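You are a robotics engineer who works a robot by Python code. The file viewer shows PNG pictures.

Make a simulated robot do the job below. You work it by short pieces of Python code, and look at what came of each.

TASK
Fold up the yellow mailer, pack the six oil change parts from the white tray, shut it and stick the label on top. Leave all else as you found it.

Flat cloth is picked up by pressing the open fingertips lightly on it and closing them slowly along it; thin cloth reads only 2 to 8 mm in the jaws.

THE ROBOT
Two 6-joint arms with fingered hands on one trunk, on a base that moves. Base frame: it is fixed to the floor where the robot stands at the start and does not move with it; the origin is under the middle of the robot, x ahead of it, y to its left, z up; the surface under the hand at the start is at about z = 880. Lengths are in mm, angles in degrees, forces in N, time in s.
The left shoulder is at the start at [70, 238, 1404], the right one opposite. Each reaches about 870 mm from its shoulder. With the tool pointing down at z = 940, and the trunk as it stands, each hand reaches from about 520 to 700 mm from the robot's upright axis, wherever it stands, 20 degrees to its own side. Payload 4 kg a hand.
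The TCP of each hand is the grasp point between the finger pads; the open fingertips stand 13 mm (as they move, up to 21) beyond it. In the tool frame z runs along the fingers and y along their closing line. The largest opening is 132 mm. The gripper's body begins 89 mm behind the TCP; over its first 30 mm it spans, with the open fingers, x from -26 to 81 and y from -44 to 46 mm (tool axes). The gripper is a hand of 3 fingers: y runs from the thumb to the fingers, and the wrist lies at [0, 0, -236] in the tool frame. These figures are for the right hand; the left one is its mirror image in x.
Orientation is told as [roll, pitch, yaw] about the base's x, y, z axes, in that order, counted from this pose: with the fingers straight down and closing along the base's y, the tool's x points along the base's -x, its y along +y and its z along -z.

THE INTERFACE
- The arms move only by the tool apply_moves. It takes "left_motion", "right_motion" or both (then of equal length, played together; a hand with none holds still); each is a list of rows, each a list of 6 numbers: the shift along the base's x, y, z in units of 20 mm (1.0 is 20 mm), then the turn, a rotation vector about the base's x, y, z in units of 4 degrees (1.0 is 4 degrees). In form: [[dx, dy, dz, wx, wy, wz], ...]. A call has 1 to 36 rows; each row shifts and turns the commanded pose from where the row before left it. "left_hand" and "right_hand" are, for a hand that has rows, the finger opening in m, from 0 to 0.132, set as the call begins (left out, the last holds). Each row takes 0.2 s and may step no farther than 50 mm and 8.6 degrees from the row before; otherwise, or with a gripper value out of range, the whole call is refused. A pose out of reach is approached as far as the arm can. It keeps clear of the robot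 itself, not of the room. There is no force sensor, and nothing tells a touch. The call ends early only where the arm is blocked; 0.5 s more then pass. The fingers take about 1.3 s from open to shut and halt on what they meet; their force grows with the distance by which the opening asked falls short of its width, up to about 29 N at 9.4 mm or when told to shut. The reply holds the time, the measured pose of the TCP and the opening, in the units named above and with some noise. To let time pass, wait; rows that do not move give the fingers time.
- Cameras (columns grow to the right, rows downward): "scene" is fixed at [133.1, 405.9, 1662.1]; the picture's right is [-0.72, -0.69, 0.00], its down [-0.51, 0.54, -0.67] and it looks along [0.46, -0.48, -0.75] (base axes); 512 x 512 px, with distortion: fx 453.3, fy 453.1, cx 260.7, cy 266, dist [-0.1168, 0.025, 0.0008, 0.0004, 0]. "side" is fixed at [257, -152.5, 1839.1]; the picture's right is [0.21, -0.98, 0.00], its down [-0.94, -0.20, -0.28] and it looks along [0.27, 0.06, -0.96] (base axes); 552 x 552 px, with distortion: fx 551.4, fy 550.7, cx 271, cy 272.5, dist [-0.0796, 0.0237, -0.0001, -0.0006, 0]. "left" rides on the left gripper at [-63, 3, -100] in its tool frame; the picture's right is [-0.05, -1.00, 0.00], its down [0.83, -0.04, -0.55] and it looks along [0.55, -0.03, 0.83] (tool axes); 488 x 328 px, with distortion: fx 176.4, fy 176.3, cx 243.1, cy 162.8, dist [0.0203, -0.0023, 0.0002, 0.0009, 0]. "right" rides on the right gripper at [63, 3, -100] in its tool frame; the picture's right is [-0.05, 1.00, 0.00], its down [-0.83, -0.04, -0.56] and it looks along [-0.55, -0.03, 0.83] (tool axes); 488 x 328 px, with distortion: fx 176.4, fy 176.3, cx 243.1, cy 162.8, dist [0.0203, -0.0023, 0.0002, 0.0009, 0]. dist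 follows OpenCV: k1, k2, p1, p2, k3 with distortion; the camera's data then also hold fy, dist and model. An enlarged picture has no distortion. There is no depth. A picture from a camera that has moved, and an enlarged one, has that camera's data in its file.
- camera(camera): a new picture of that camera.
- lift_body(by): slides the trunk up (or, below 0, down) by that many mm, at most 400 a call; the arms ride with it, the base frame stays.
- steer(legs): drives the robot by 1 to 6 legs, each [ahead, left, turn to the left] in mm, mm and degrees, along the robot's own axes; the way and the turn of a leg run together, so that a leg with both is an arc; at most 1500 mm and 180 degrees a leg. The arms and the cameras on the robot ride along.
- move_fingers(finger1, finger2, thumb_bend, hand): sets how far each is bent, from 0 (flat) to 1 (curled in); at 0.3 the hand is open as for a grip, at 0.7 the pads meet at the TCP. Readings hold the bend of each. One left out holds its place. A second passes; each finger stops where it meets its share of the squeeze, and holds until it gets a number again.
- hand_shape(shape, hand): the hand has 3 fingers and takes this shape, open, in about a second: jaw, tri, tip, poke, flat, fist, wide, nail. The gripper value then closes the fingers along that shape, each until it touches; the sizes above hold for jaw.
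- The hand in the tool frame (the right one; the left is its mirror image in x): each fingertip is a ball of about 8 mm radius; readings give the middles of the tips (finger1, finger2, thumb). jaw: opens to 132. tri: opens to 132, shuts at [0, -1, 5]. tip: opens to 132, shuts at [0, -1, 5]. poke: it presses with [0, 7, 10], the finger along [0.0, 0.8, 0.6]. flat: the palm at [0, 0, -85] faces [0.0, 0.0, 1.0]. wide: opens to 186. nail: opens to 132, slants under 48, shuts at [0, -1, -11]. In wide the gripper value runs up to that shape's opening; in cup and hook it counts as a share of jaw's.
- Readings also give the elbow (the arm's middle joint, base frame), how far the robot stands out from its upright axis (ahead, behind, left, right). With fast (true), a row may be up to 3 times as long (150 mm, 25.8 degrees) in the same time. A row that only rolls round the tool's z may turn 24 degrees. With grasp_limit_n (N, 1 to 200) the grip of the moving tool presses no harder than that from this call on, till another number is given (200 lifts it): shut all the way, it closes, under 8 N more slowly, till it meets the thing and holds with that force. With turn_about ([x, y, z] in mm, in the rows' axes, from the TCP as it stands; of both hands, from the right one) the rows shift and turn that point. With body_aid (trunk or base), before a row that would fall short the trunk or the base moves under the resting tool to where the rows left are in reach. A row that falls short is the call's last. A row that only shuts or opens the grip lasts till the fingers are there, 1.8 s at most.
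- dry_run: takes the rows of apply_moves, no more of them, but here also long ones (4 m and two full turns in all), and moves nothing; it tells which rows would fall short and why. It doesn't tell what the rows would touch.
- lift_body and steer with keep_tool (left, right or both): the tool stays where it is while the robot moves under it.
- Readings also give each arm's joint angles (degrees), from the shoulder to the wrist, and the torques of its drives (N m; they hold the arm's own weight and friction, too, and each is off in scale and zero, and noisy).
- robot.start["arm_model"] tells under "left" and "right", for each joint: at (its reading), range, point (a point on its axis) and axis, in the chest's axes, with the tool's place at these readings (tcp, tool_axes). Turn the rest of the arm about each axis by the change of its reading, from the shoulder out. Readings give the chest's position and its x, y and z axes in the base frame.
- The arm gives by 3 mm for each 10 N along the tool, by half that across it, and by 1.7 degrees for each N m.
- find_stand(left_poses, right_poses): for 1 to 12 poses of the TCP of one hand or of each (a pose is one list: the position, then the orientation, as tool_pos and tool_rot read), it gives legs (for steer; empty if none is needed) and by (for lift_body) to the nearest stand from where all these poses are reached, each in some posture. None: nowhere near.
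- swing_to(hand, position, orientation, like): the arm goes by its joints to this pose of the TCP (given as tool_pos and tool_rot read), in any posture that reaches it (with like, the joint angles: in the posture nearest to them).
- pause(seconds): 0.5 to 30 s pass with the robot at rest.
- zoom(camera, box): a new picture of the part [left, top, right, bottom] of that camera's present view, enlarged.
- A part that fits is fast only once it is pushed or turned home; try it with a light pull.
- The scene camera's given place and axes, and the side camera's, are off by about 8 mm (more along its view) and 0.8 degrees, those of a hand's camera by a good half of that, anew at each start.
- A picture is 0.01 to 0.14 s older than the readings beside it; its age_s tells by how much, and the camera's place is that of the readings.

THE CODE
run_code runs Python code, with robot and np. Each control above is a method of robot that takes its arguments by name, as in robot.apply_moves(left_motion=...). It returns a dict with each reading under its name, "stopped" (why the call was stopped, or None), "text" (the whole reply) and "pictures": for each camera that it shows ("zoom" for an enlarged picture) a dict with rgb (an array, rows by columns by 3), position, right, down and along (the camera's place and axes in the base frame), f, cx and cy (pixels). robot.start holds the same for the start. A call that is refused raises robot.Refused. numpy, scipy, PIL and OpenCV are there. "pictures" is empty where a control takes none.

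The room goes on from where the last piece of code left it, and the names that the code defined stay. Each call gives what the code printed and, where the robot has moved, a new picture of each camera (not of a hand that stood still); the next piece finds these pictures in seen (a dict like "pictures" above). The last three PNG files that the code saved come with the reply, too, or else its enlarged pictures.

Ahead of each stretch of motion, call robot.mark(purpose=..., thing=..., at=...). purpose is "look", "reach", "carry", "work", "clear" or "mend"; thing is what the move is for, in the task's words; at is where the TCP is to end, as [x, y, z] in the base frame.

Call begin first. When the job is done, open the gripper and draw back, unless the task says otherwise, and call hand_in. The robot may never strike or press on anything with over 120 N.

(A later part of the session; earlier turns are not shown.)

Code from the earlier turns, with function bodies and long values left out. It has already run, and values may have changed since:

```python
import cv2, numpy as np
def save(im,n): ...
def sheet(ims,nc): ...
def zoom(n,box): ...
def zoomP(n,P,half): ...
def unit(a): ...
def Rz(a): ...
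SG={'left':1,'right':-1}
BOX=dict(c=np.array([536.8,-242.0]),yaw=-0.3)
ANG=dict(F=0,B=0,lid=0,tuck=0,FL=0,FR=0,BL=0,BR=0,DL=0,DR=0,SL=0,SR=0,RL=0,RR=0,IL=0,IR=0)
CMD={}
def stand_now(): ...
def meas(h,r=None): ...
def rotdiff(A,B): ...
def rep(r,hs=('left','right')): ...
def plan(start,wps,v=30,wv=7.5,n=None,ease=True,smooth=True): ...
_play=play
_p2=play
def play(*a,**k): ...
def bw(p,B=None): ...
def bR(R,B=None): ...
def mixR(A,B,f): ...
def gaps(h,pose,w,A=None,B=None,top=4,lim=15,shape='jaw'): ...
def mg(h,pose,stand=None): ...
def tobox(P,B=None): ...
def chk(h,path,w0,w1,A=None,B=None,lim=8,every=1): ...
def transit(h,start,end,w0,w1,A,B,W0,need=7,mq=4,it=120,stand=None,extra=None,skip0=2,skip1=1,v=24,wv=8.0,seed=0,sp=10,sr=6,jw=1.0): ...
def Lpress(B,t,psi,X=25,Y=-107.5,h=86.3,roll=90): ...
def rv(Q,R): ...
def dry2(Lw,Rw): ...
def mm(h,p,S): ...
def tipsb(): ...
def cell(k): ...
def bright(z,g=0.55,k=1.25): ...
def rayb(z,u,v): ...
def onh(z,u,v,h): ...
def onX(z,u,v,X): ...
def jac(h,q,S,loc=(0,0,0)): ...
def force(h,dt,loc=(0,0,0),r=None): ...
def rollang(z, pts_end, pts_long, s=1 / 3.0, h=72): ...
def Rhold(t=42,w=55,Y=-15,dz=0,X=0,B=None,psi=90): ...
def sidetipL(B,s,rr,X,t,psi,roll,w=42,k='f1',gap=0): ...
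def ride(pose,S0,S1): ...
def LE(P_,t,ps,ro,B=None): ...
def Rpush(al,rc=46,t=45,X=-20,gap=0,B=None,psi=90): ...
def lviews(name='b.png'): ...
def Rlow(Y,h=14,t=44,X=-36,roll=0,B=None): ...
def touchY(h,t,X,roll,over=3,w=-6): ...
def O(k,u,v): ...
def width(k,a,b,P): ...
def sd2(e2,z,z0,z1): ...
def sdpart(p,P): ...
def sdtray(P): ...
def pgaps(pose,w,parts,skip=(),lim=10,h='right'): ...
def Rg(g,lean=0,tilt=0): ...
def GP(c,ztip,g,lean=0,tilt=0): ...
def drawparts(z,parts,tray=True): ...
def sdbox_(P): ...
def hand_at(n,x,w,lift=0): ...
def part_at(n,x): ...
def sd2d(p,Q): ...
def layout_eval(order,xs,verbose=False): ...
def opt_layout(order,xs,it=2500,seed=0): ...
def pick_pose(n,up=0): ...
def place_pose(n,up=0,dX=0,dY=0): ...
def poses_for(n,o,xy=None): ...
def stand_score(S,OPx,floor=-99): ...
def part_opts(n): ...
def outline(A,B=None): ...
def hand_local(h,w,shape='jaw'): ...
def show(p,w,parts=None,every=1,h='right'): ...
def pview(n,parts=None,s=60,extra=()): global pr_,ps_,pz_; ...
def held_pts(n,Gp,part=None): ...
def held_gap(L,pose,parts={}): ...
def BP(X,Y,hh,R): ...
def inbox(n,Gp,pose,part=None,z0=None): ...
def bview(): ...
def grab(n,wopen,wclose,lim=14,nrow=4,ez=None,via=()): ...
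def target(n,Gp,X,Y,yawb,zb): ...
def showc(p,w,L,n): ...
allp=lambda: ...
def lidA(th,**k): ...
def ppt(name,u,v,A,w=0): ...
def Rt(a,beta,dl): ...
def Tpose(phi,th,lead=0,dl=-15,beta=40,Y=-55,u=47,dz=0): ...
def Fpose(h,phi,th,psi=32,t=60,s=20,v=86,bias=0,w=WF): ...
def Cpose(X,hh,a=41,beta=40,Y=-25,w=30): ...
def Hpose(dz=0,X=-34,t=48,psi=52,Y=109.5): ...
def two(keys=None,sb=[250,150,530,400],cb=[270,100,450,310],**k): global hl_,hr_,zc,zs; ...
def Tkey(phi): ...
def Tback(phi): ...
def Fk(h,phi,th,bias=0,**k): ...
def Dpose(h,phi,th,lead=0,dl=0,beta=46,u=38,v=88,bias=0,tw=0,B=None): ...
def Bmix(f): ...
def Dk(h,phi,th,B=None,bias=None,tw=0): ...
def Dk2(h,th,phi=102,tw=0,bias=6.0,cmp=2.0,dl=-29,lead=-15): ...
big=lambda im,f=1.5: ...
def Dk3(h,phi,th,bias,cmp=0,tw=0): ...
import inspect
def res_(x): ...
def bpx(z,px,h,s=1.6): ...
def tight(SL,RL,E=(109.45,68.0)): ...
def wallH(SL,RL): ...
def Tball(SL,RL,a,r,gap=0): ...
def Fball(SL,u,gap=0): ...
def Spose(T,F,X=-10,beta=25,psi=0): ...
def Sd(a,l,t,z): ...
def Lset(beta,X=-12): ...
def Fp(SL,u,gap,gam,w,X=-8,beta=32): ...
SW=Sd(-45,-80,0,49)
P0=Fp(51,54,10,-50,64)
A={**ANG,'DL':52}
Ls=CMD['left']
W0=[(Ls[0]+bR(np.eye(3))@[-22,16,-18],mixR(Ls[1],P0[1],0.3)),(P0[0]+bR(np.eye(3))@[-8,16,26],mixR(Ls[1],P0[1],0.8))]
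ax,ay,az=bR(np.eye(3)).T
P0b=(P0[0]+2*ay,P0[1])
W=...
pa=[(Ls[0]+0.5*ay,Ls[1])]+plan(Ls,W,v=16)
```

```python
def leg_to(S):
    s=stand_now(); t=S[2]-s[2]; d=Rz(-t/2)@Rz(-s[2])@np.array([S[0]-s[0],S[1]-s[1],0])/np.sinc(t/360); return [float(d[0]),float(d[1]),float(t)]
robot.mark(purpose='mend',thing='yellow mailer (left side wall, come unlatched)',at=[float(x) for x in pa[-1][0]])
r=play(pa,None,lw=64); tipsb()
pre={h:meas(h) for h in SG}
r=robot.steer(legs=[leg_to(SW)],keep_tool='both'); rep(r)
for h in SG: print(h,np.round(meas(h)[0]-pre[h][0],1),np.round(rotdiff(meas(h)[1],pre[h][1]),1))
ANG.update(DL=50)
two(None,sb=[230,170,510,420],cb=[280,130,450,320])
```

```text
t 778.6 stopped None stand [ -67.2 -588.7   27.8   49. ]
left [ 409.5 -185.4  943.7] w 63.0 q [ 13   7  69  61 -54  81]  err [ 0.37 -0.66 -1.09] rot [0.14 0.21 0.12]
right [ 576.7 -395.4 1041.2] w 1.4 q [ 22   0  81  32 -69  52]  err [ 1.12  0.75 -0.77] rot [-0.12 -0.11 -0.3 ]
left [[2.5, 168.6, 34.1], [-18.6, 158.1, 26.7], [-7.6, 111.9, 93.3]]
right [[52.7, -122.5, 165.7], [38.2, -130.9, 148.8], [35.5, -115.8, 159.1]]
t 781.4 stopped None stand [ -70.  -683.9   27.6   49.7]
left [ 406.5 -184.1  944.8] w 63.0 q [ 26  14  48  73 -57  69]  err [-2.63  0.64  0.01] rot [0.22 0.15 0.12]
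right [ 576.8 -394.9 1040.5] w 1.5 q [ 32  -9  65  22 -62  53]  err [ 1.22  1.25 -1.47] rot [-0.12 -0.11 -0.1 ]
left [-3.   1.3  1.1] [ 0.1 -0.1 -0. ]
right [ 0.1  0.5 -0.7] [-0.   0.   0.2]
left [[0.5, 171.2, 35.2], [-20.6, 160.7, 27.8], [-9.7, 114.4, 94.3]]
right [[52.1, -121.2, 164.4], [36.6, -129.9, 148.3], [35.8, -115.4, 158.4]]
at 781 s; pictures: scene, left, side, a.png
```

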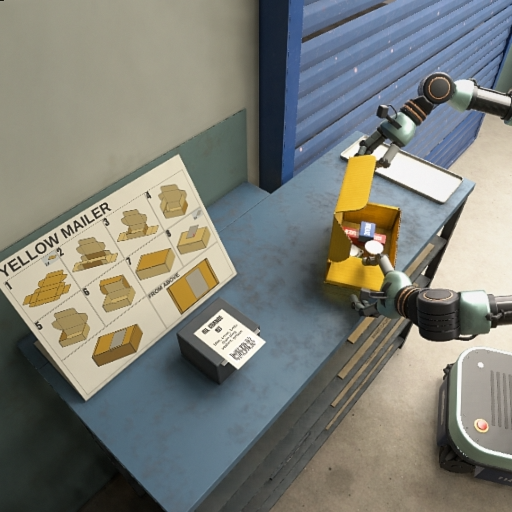

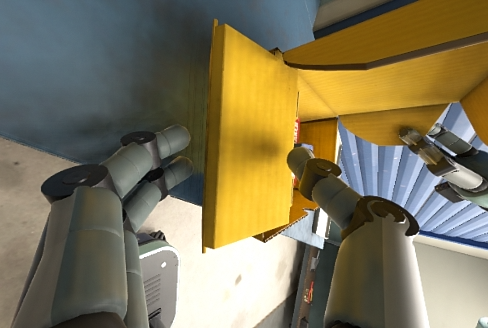

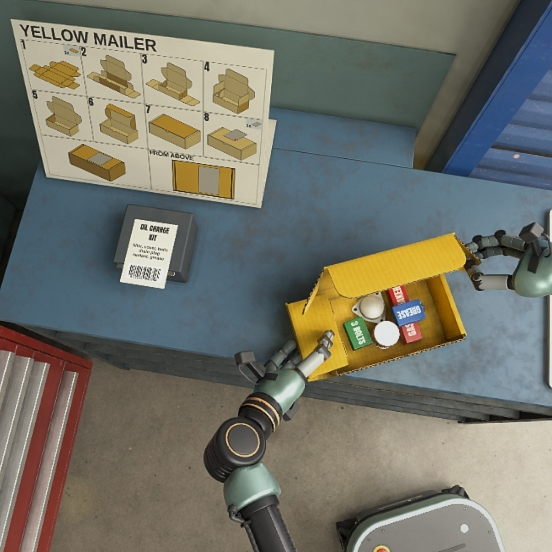

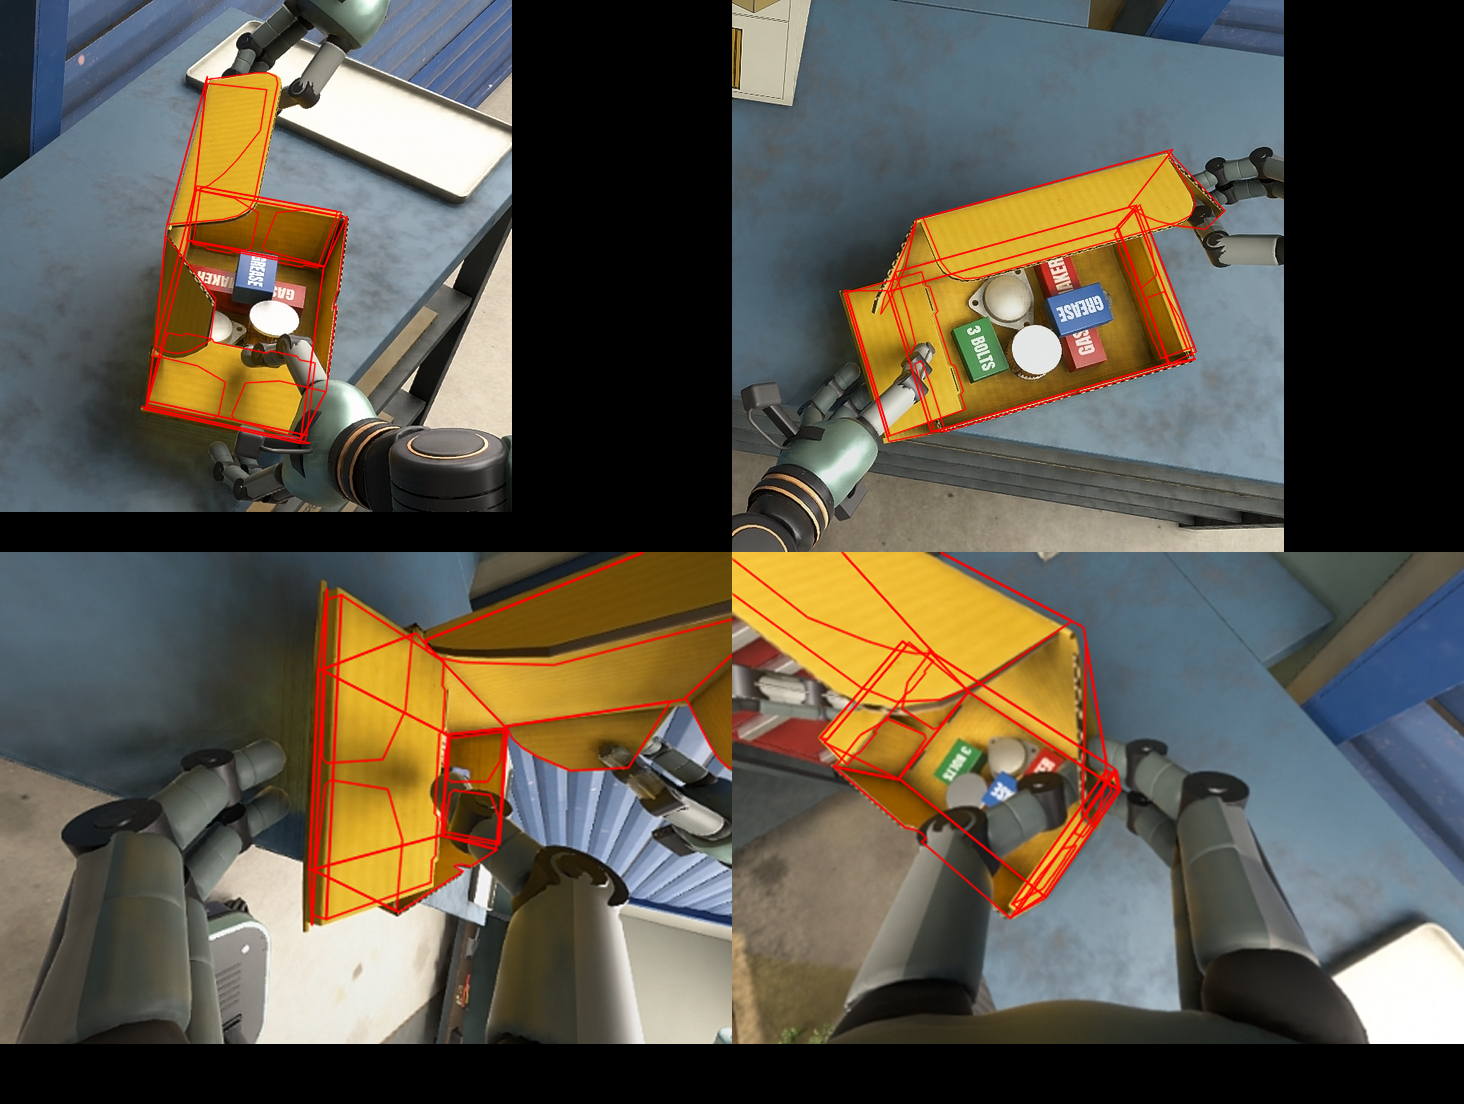

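```python
CMD['left']=(meas('left')[0]-[0.3,-0.4,-0.6],CMD['left'][1]); CMD['right']=(meas('right')[0]-[1.1,0.75,-0.8],CMD['right'][1])
ANG.update(DL=47,DR=60)
W=[Fp(51,54,2,-47,64),Fp(65,54,2,-34,64),Fp(80,52,1.5,-20,64)]
pa=plan(CMD['left'],W,v=8,wv=4)
print(len(pa))
robot.mark(purpose='mend',thing='yellow mailer (raise the left side wall)',at=[float(x) for x in pa[-1][0]])
r=play(pa,None)
ANG.update(SL=80,RL=54,IL=64)
two(('SL',),sb=[230,170,510,420],cb=[280,130,450,320])
```

```text
11
t 783.8 stopped None stand [ -70.  -683.9   27.6   49.6]
left [ 431.  -225.7  948.8] w 63.6 q [ 20   0  70  20 -58  90]  err [ 0.74 -1.2   0.37] rot [0.3  0.08 0.01]
right [ 577.1 -394.9 1040.7] w 1.2 q [ 32  -9  65  23 -62  53]  err [ 1.4   0.75 -0.6 ] rot [-0.12 -0.11 -0.1 ]
box [ 483.91 -304.01   27.6 ] {'SL': (79.7, 34)} n 561 rms 0.97
left [[2.3, 132.9, 57.2], [-18.8, 127.4, 45.5], [-7.6, 54.1, 79.9]]
right [[53.1, -122.5, 165.0], [38.3, -130.8, 148.5], [37.4, -116.3, 158.6]]
at 784 s; pictures: scene, left, side, a.png
```

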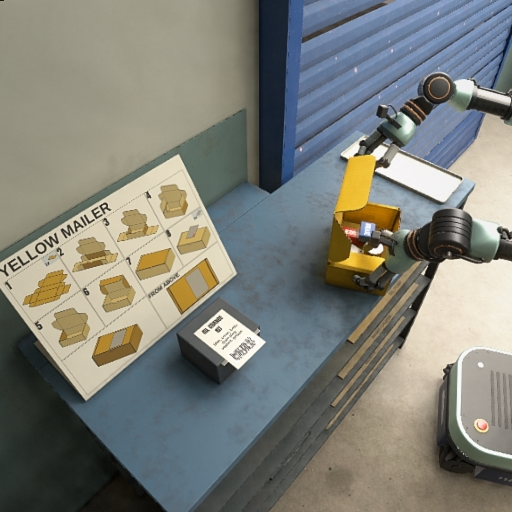

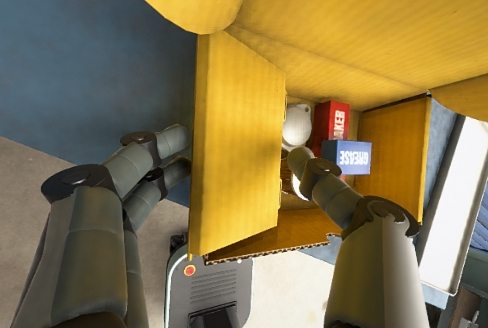

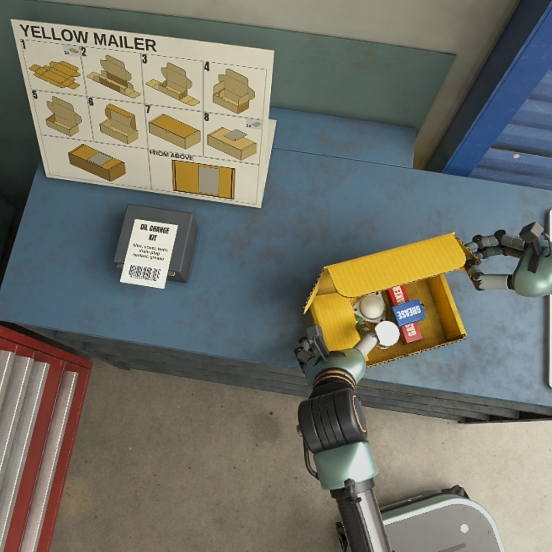

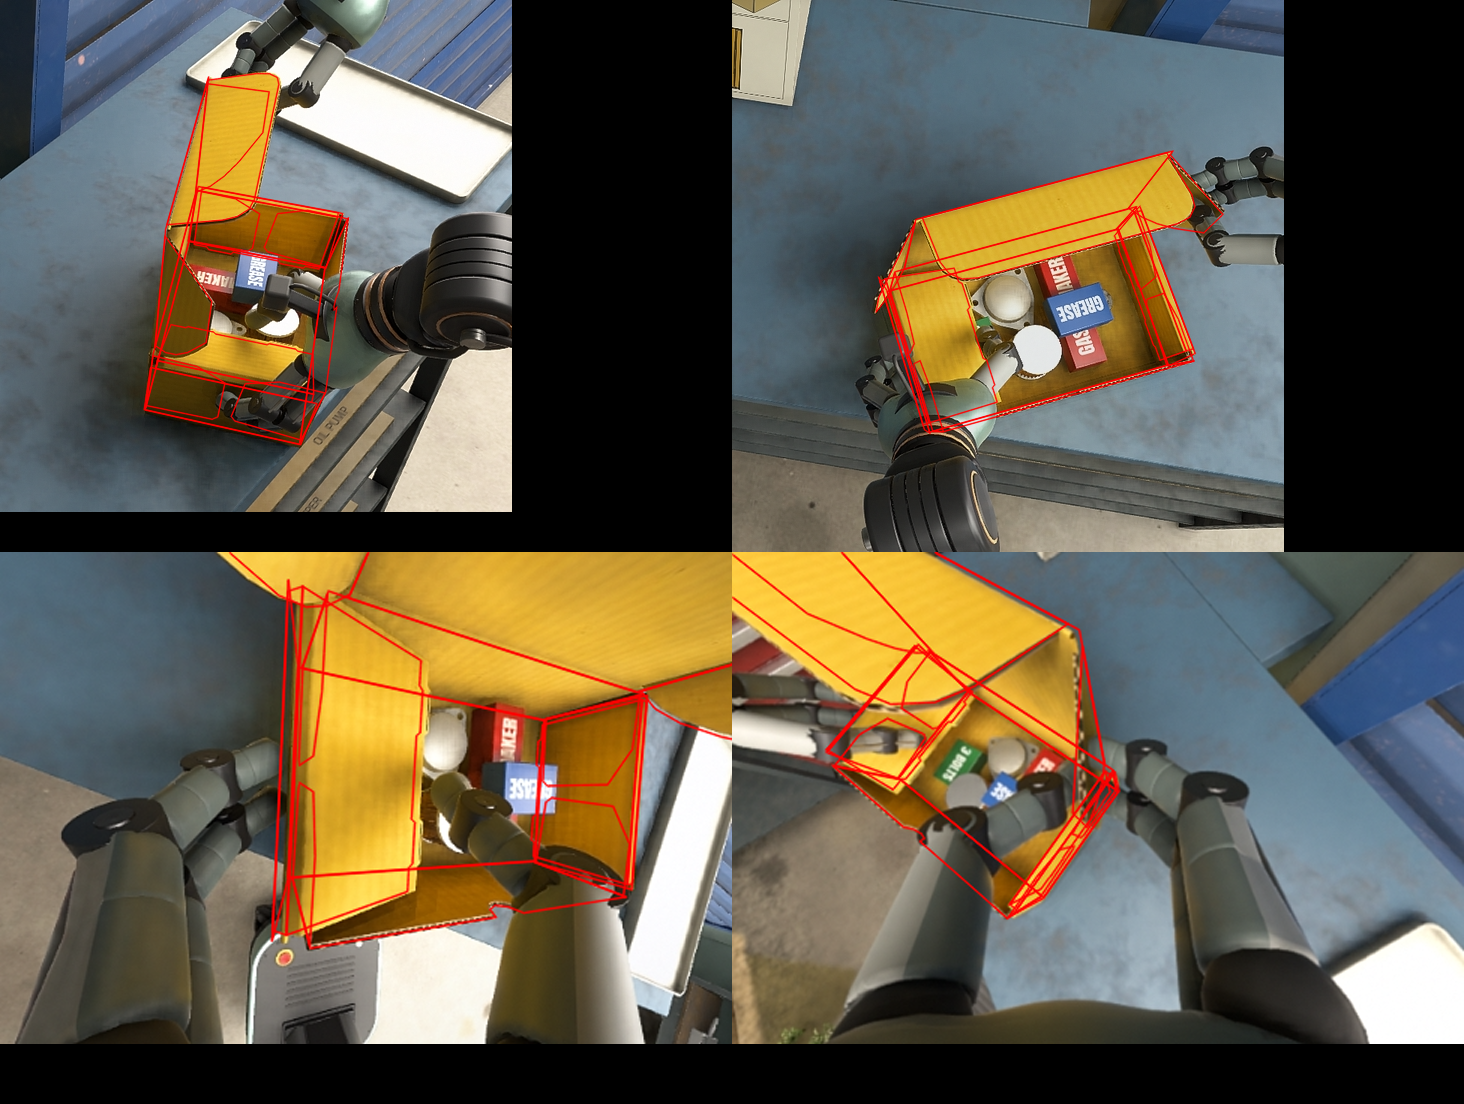

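```python
def Wp(F,T,w,X=-8,beta=32):
    F=np.array(F,float); d=unit(F-np.array(T,float)); return Spose(F-(w+17)*d,F,X,beta)[0]
K=[(Fball(80.5,52,1.5),Tball(80.5,55,20,42,3)),(Fball(82.5,45,1.5),Tball(82.5,58,31,46,0)),(Fball(84.5,38,1.5),Tball(84.5,62,43,48,0))]
for F,T in K: print(np.round(F,1),np.round(T,1),round(np.linalg.norm(F-T)-17,1))
W=[Wp(F,T,41) for F,T in K]
pa=[W[0]]+plan(W[0],W[1:],v=5,wv=3.5,ease=False)
print(len(pa),[np.round(tobox(p[0])).astype(int).tolist() for p in pa],np.round(tobox(CMD['left'][0])))
robot.mark(purpose='mend',thing='yellow mailer (roll the left inner wall down)',at=[float(x) for x in pa[-1][0]])
r=play(pa,None,lw=41)
ANG.update(SL=84.5,RL=62,IL=76)
two((),sb=[230,170,510,420],cb=[280,130,450,320]); print(r['left_fingertips'])
save(sheet([zoomP('side',bw((0,75,30)),35)['rgb'],zoom('right',[95,95,185,175])['rgb'],zoom('left',[170,20,330,270])['rgb']],3),'b.png')
```

```text
[132.6  50.7] [76.1 71.9] 43.3
[130.   44.4] [72.8 58.9] 42.0
[127.8  38. ] [72.7 48.3] 39.1
6 [[-11, 107, 65], [-11, 105, 61], [-11, 104, 58], [-11, 102, 54], [-11, 101, 51], [-11, 100, 47]] [-11.  95.  68.]
t 785.5 stopped None stand [ -70.  -683.9   27.6   49.3]
left [ 429.8 -222.8  927.3] w 28.2 q [ 21  -3  68   6 -56  91]  err [ 1.58 -2.56 -0.26] rot [0.58 0.14 0.38]
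right [ 577.3 -397.  1041.2] w 1.0 q [ 32  -9  65  23 -62  53]  err [ 1.6  -1.35 -0.1 ] rot [-0.04 -0.16 -0.4 ]
box [ 485.44 -309.37   29.15] {} n 504 rms 1.1
left [[5.8, 123.6, 46.5], [-14.2, 122.3, 33.0], [-5.2, 83.7, 47.5]]
right [[50.2, -120.5, 165.5], [35.2, -128.5, 149.0], [34.7, -113.7, 159.1]]
[[-11.6, 20.9, 3.7], [12.5, 21.6, 4.6], [0.2, -18.8, 3.3]]
at 786 s; pictures: scene, left, side, a.png, b.png
```

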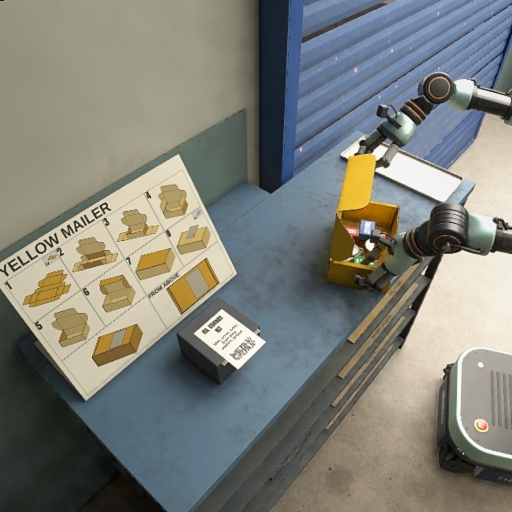

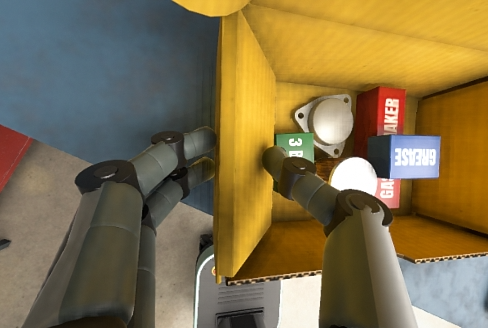

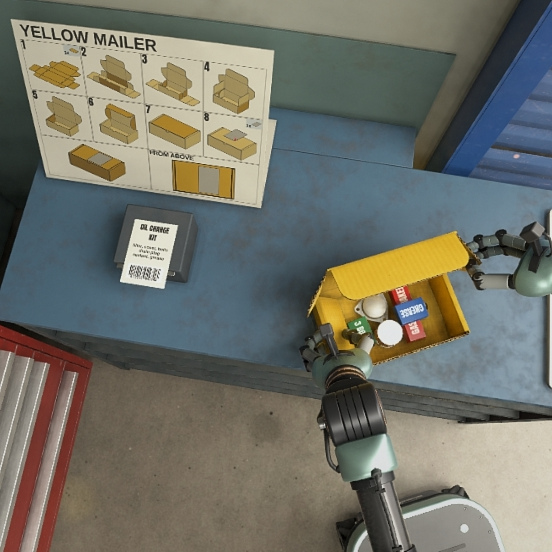

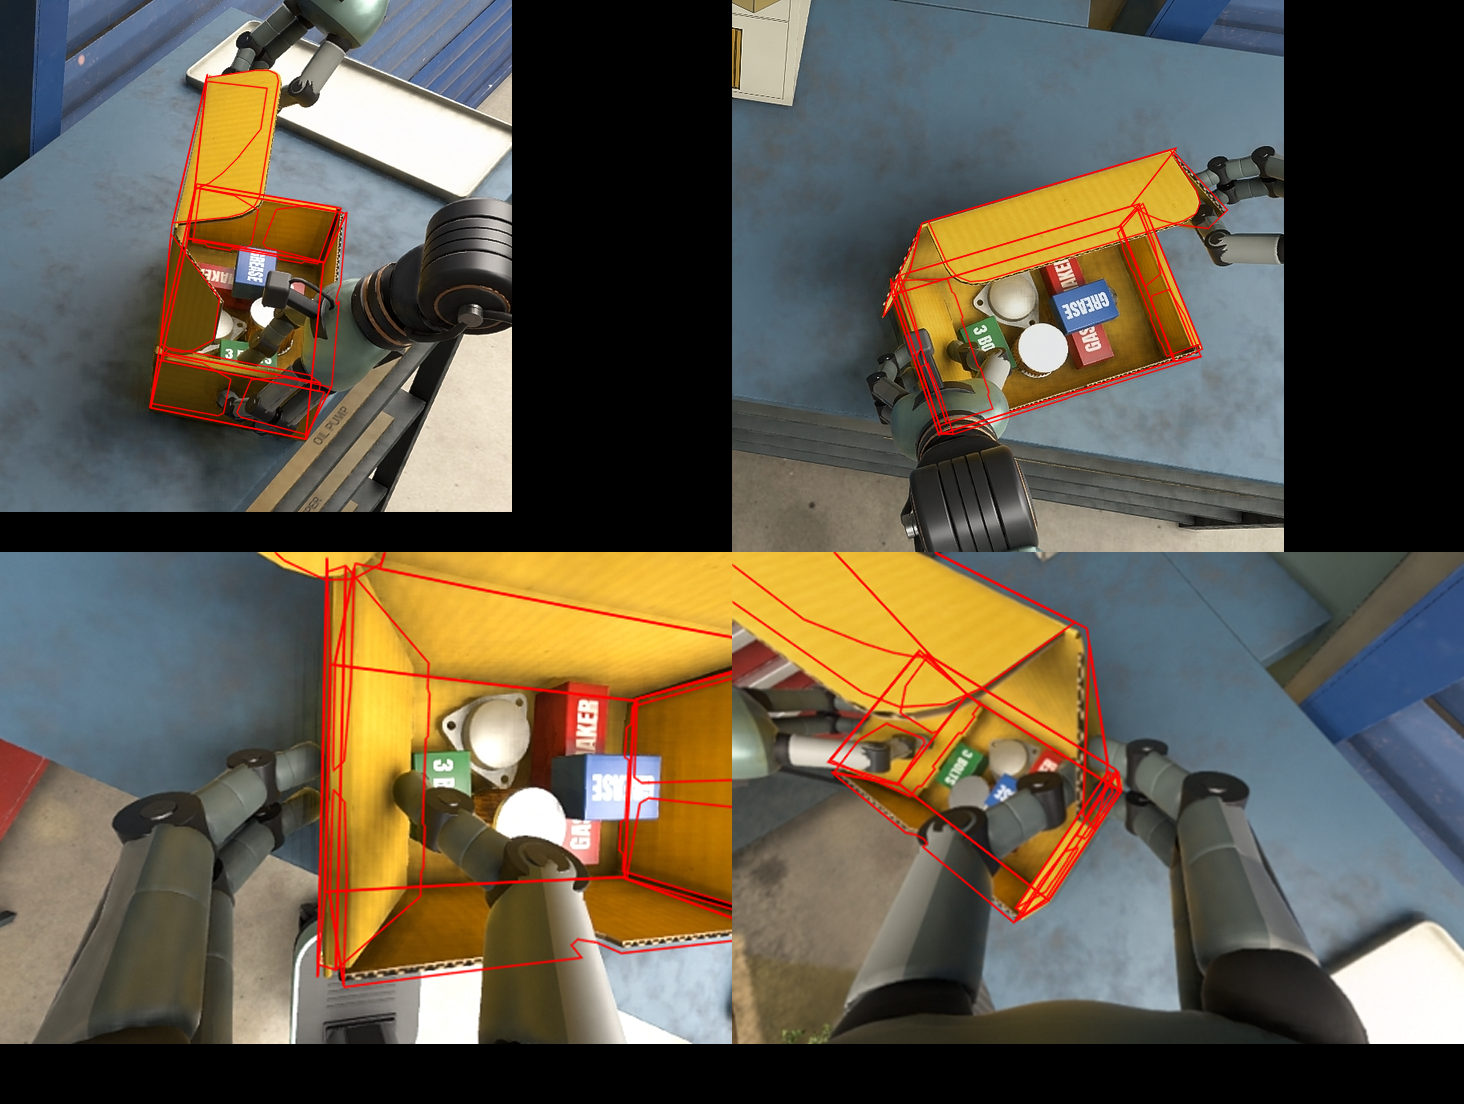

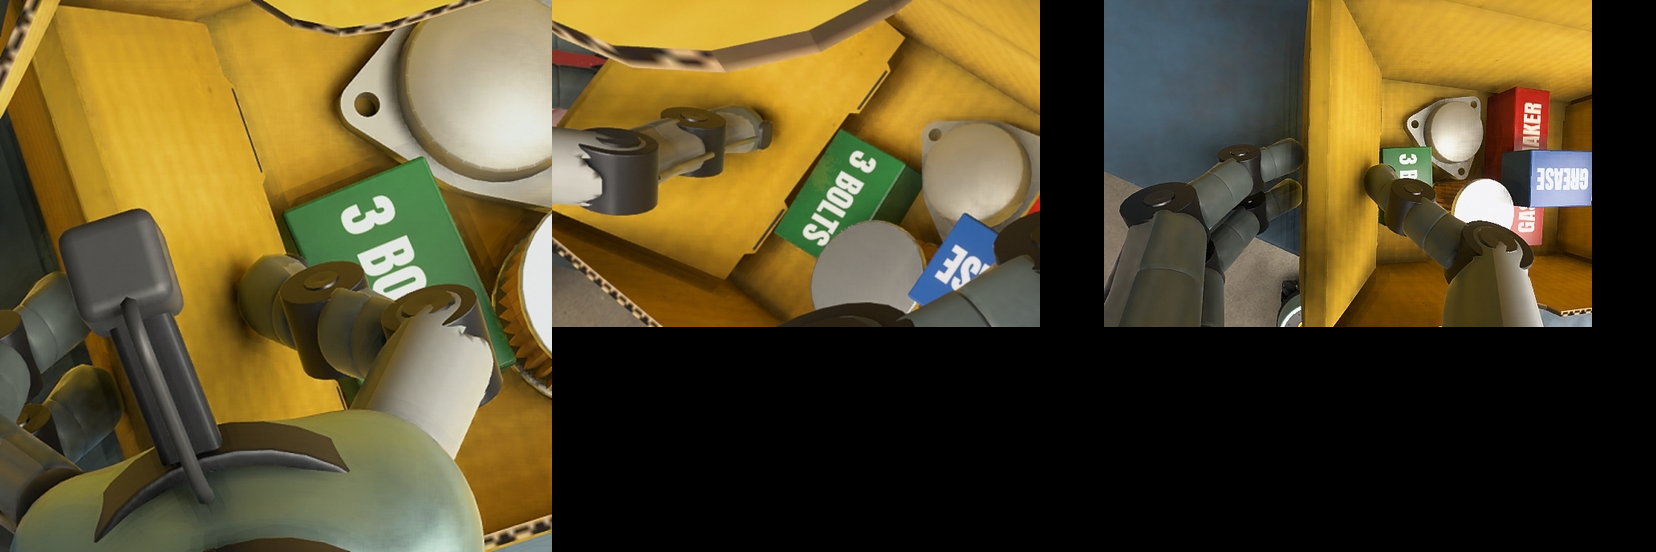

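```python
za=zoomP('side',bw((-10,68,22)),20); zb=zoom('right',[128,112,168,162]); zl=zoom('left',[255,110,305,240]); zs_=zoomP('scene',bw((-10,66,22)),20)
save(sheet([cv2.resize(bright(z,0.8,1.05),None,fx=1.5,fy=1.5,interpolation=cv2.INTER_CUBIC) for z in (za,zb,zl,zs_)],2),'a.png')
print(r['left_bend'],r['left_joint torques'])
```

```text
[0.63, 0.62, 0.62] [8.67, -1.19, -1.05, 4.7, 0.77, 0.32, 0.1]
at 786 s; pictures: a.png
```

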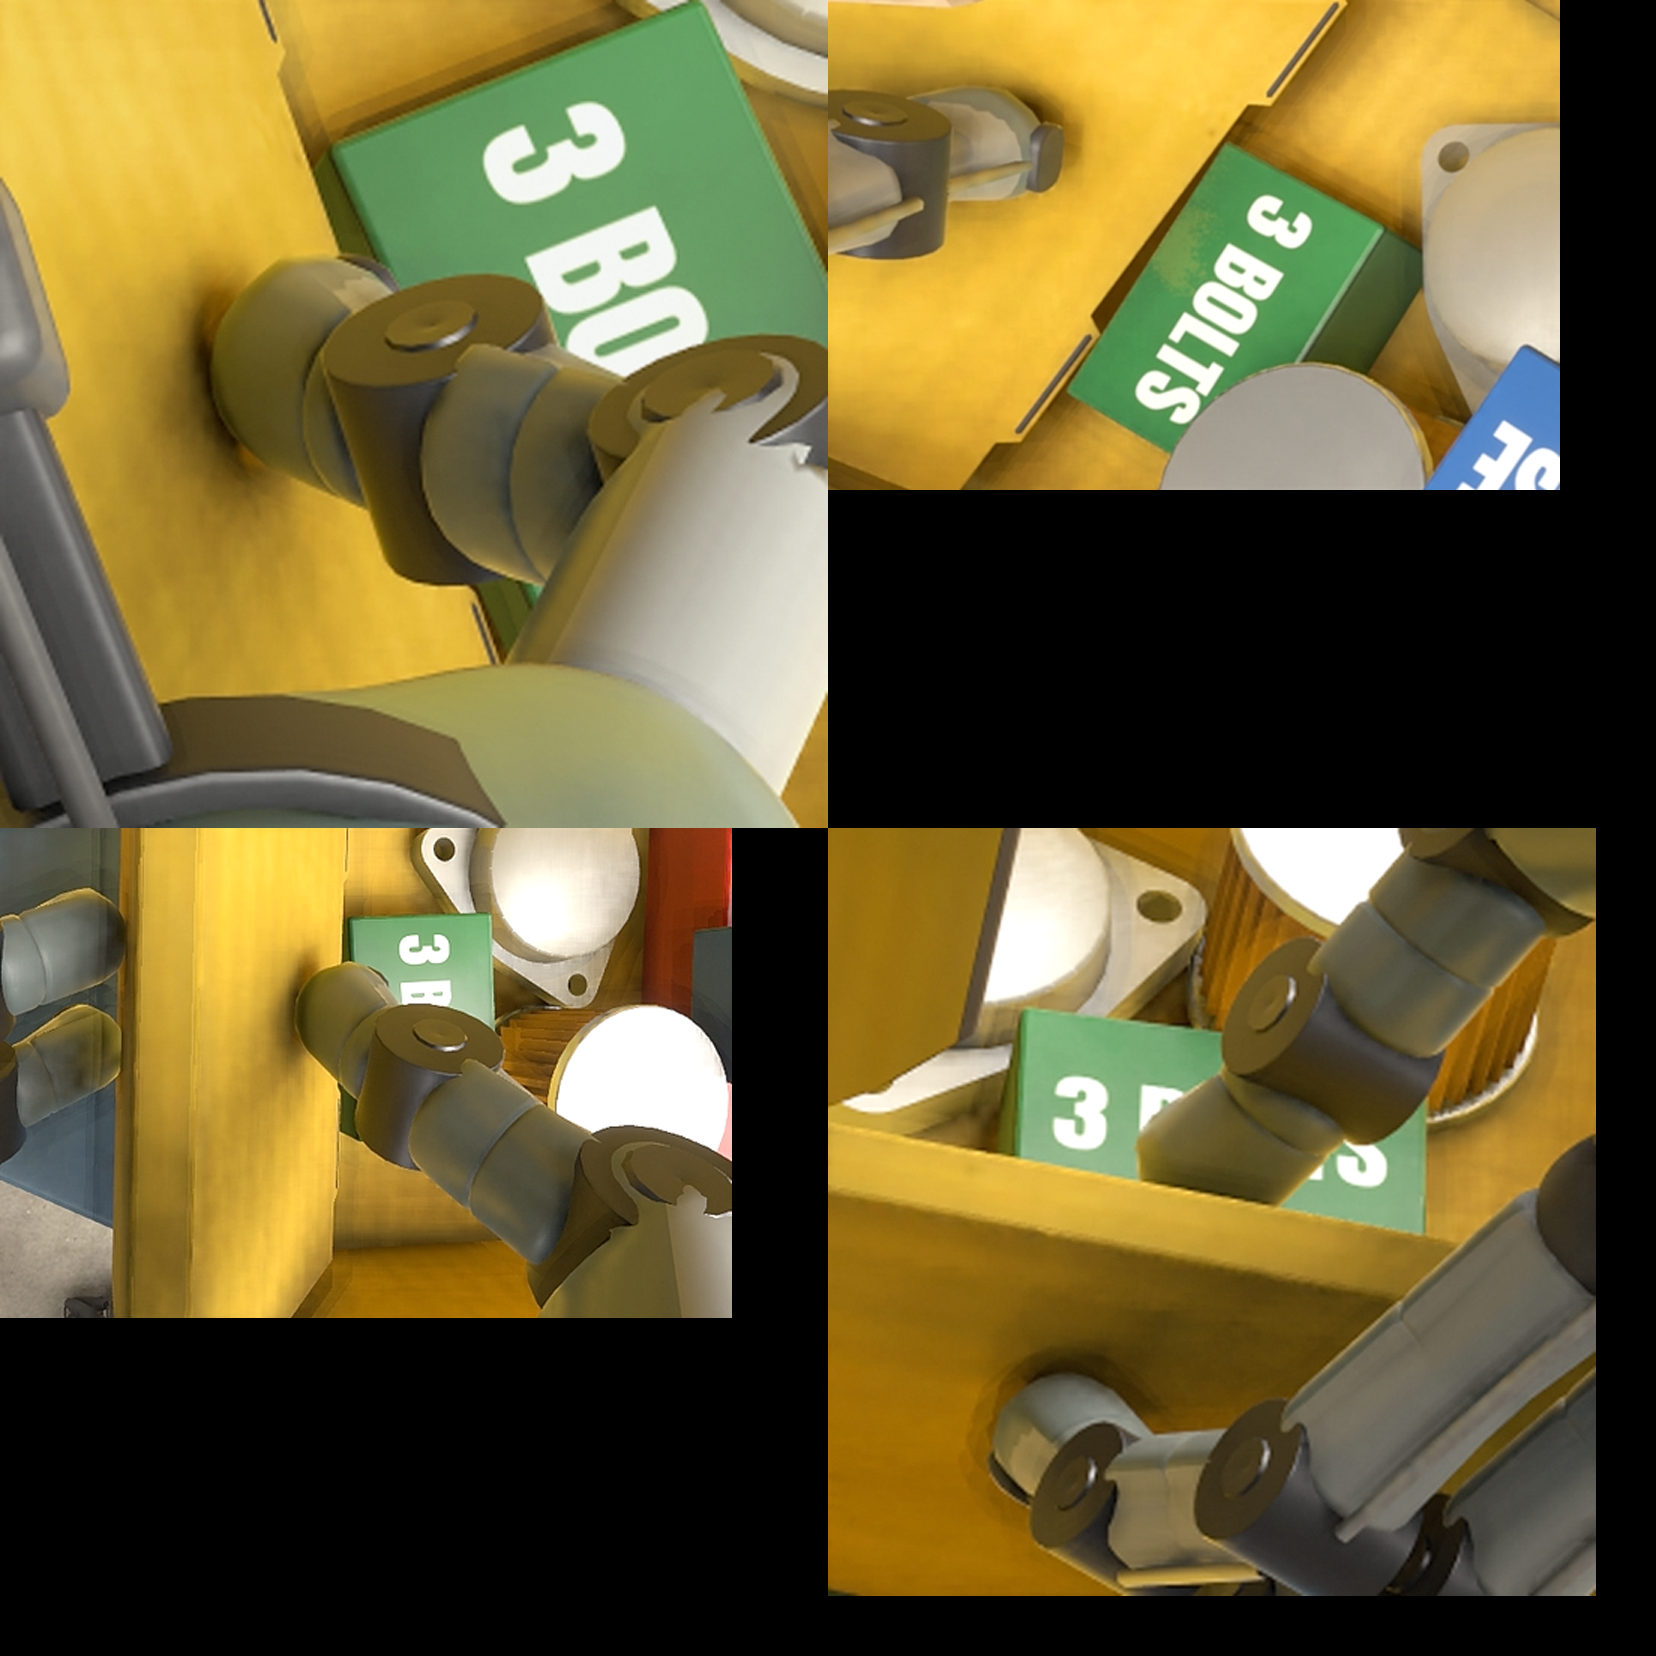

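```python
ax,ay,az=bR(np.eye(3)).T
eL_=meas('left')[0]-CMD['left'][0]; print(np.round(Rz(-BOX['yaw'])@eL_,1),np.round(tobox(CMD['left'][0]),1))
def Yp(Y,h,gam,X=-6,beta=32):
    g=np.radians(gam); d=np.array([np.cos(g),np.sin(g)])*13; c=np.array([Y,h]); return Spose(c-d,c+d,X,beta)[0]
W=[Yp(106.5,34,-6),Yp(107.5,25,-2)]
pa=plan(CMD['left'],W,v=5,wv=3); print([np.round(tobox(p[0])).astype(int).tolist() for p in pa],mg('left',pa[-1]))
robot.mark(purpose='mend',thing='yellow mailer (press the left inner wall out against the ears)',at=[float(x) for x in pa[-1][0]])
r=play(pa,None); tipsb(); print(r['left_fingertips'])
ANG.update(SL=90,RL=75,IL=88)
two((),sb=[230,170,510,420],cb=[280,130,450,320])
save(sheet([zoomP('side',bw((0,85,20)),35)['rgb'],zoom('right',[105,100,175,170])['rgb'],zoom('left',[170,20,330,270])['rgb']],3),'b.png')
```

```text
[ 0.1 -3.  -0.3] [ -6.6 105.7  47.4]
[[-7, 106, 46], [-8, 107, 42], [-9, 107, 38], [-9, 107, 35], [-9, 107, 31], [-9, 108, 29]] (10, [22, -6, 62, -7, -52, 95])
t 788.2 stopped None stand [ -70.  -683.9   27.6   49.3]
left [ 426.7 -221.1  909.5] w 32.8 q [ 21  -7  64  -7 -53  95]  err [ 1.14 -1.58  0.23] rot [ 0.1  -0.08 -0.06]
right [ 576.6 -394.7 1041.2] w 1.0 q [ 32  -9  65  23 -62  53]  err [ 0.9   0.95 -0.1 ] rot [ 0.   -0.1  -0.23]
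left [[4.6, 128.2, 29.9], [-15.3, 128.9, 17.5], [-6.0, 82.2, 26.9]]
right [[50.8, -118.1, 165.5], [35.7, -126.1, 149.0], [35.0, -110.7, 160.1]]
[[-11.6, 22.5, 5.7], [11.8, 23.6, 5.6], [-0.3, -23.4, 4.0]]
box [ 484.12 -308.03   29.23] {} n 506 rms 1.17
left [[5.3, 126.4, 29.9], [-14.6, 127.1, 17.5], [-5.3, 80.4, 26.9]]
right [[51.1, -120.0, 165.5], [36.0, -128.0, 149.0], [35.3, -112.6, 160.1]]
at 788 s; pictures: scene, left, side, a.png, b.png
```

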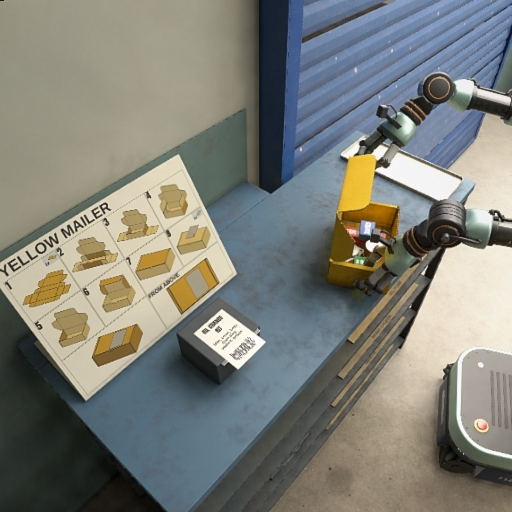

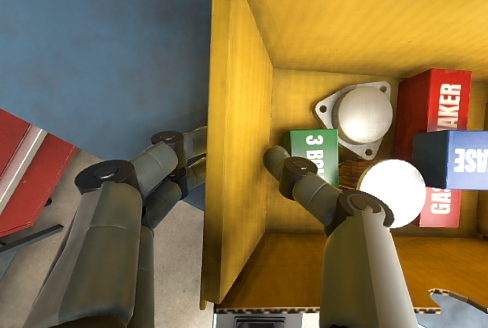

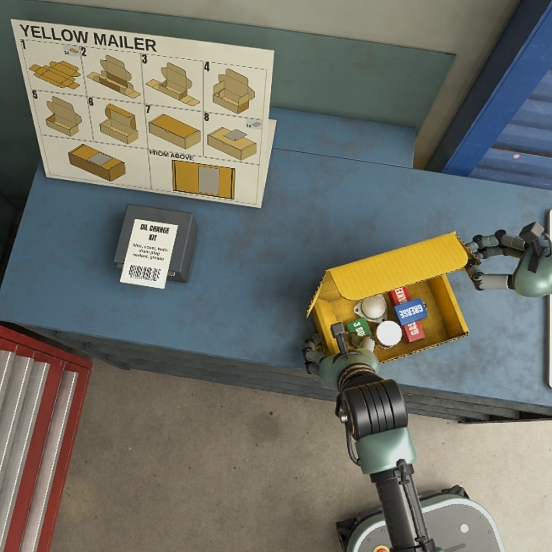

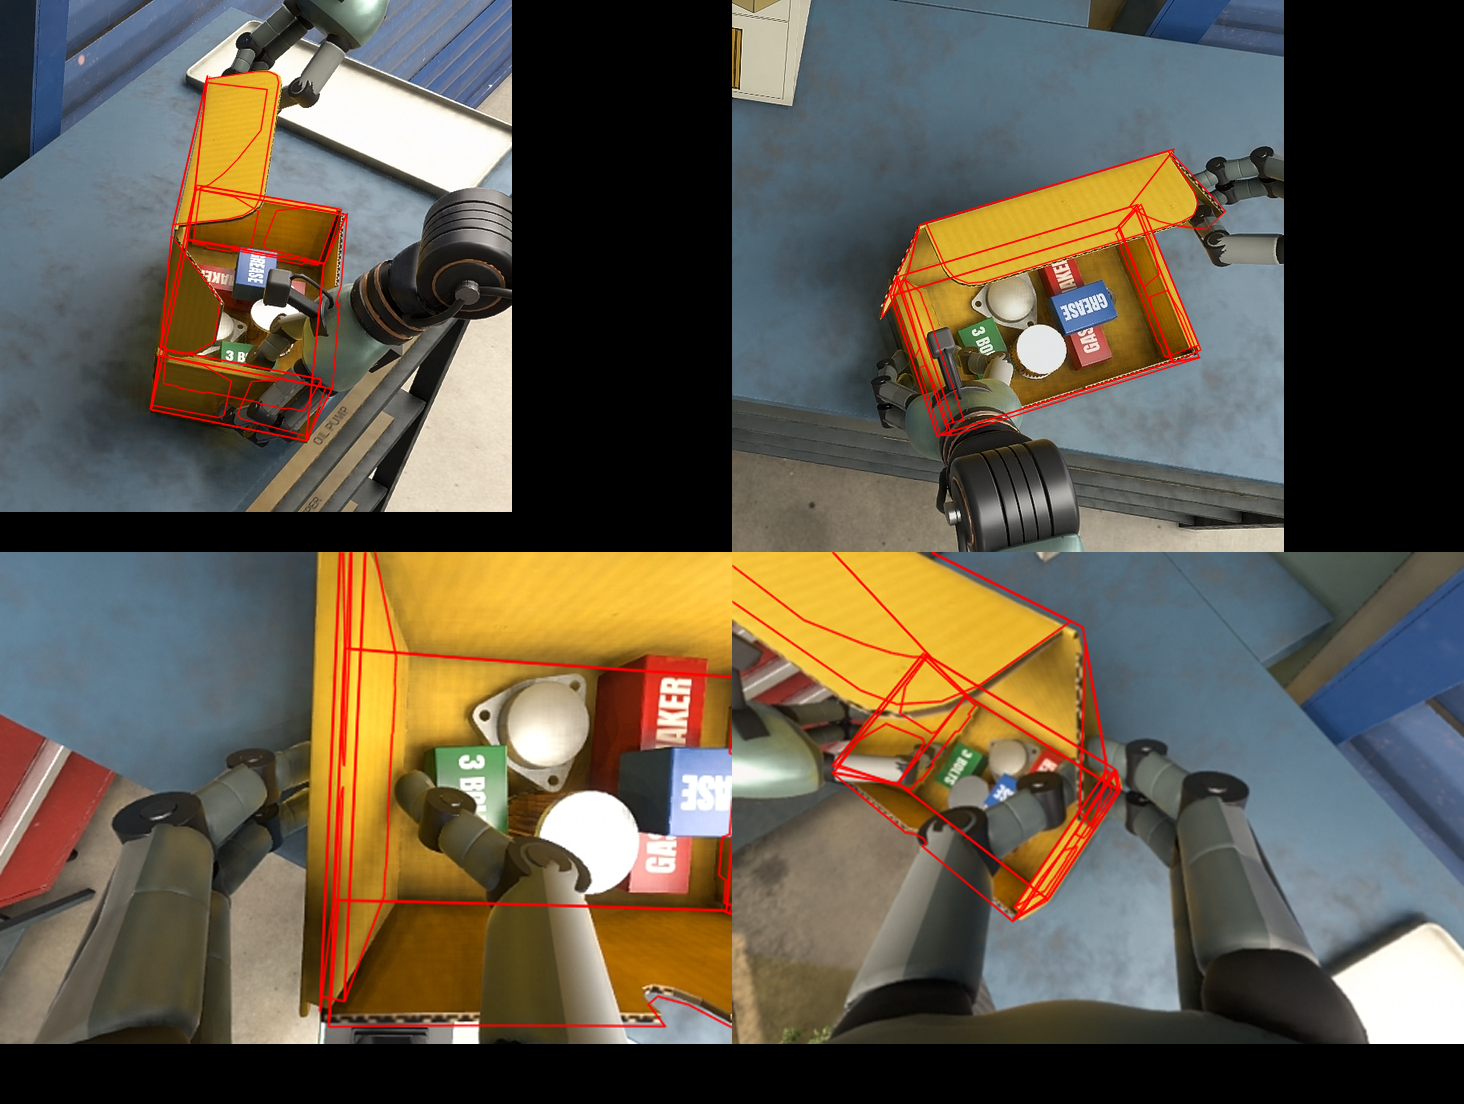

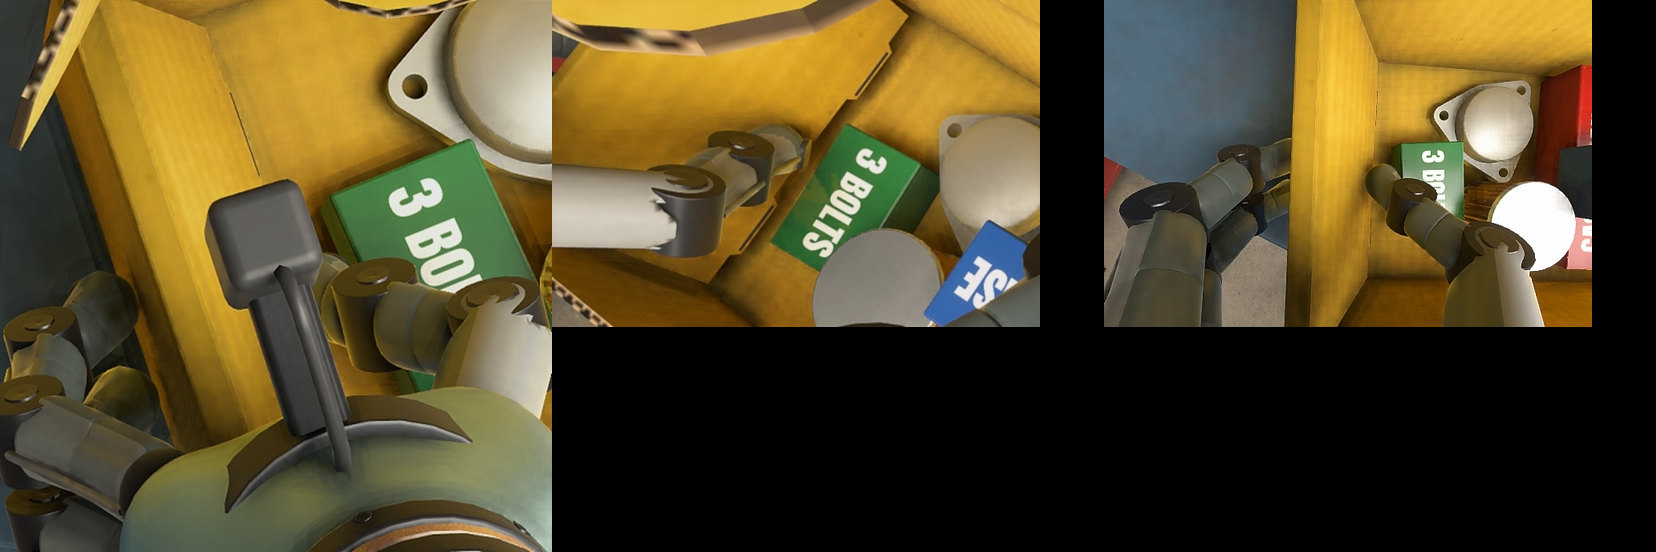

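```python
ax,ay,az=bR(np.eye(3)).T
Ls=CMD['left']; print(np.round(tobox(Ls[0]),1),np.round(tobox(meas('left')[0]),1))
q=(Ls[0]+5.5*ay,Ls[1])
robot.mark(purpose='mend',thing='yellow mailer (press the left inner wall out against the ears)',at=[float(x) for x in q[0]])
r=play([q,q,q],None,lw=0); print(r['left_fingertips'],r['left_bend'])
ANG.update(SL=90,RL=85,IL=95)
two((),sb=[230,170,510,420],cb=[280,130,450,320])
save(sheet([cv2.resize(bright(z,0.75,1.05),None,fx=1.4,fy=1.4,interpolation=cv2.INTER_CUBIC) for z in (zoomP('side',bw((35,105,20)),18),zoom('right',[105,100,175,160]),zoom('left',[200,20,320,270]),zoomP('scene',bw((50,110,70)),14))],2),'b.png')
```

```text
[ -7.9 105.8  29.1] [ -7.7 103.9  29.3]
t 789.3 stopped None stand [ -70.  -683.8   27.6   48.6]
left [ 422.4 -215.8  908.1] w 16.9 q [ 21  -6  64  -6 -53  95]  err [-0.47 -1.08 -1.17] rot [ 0.2   0.09 -0.06]
right [ 576.5 -394.6 1041.3] w 0.9 q [ 32  -9  65  23 -62  53]  err [0.8  1.05 0.  ] rot [-0.04 -0.16 -0.3 ]
[[-11.8, 11.7, 2.7], [11.4, 11.5, 3.2], [0.3, -9.3, 0.6]] [0.68, 0.68, 0.67]
box [ 484.23 -307.65   29.46] {} n 542 rms 1.16
left [[2.9, 122.1, 31.5], [-16.5, 121.7, 18.8], [-8.7, 101.1, 27.5]]
right [[50.3, -120.3, 165.6], [35.2, -128.3, 149.1], [34.6, -112.9, 160.1]]
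at 789 s; pictures: scene, left, side, a.png, b.png
```

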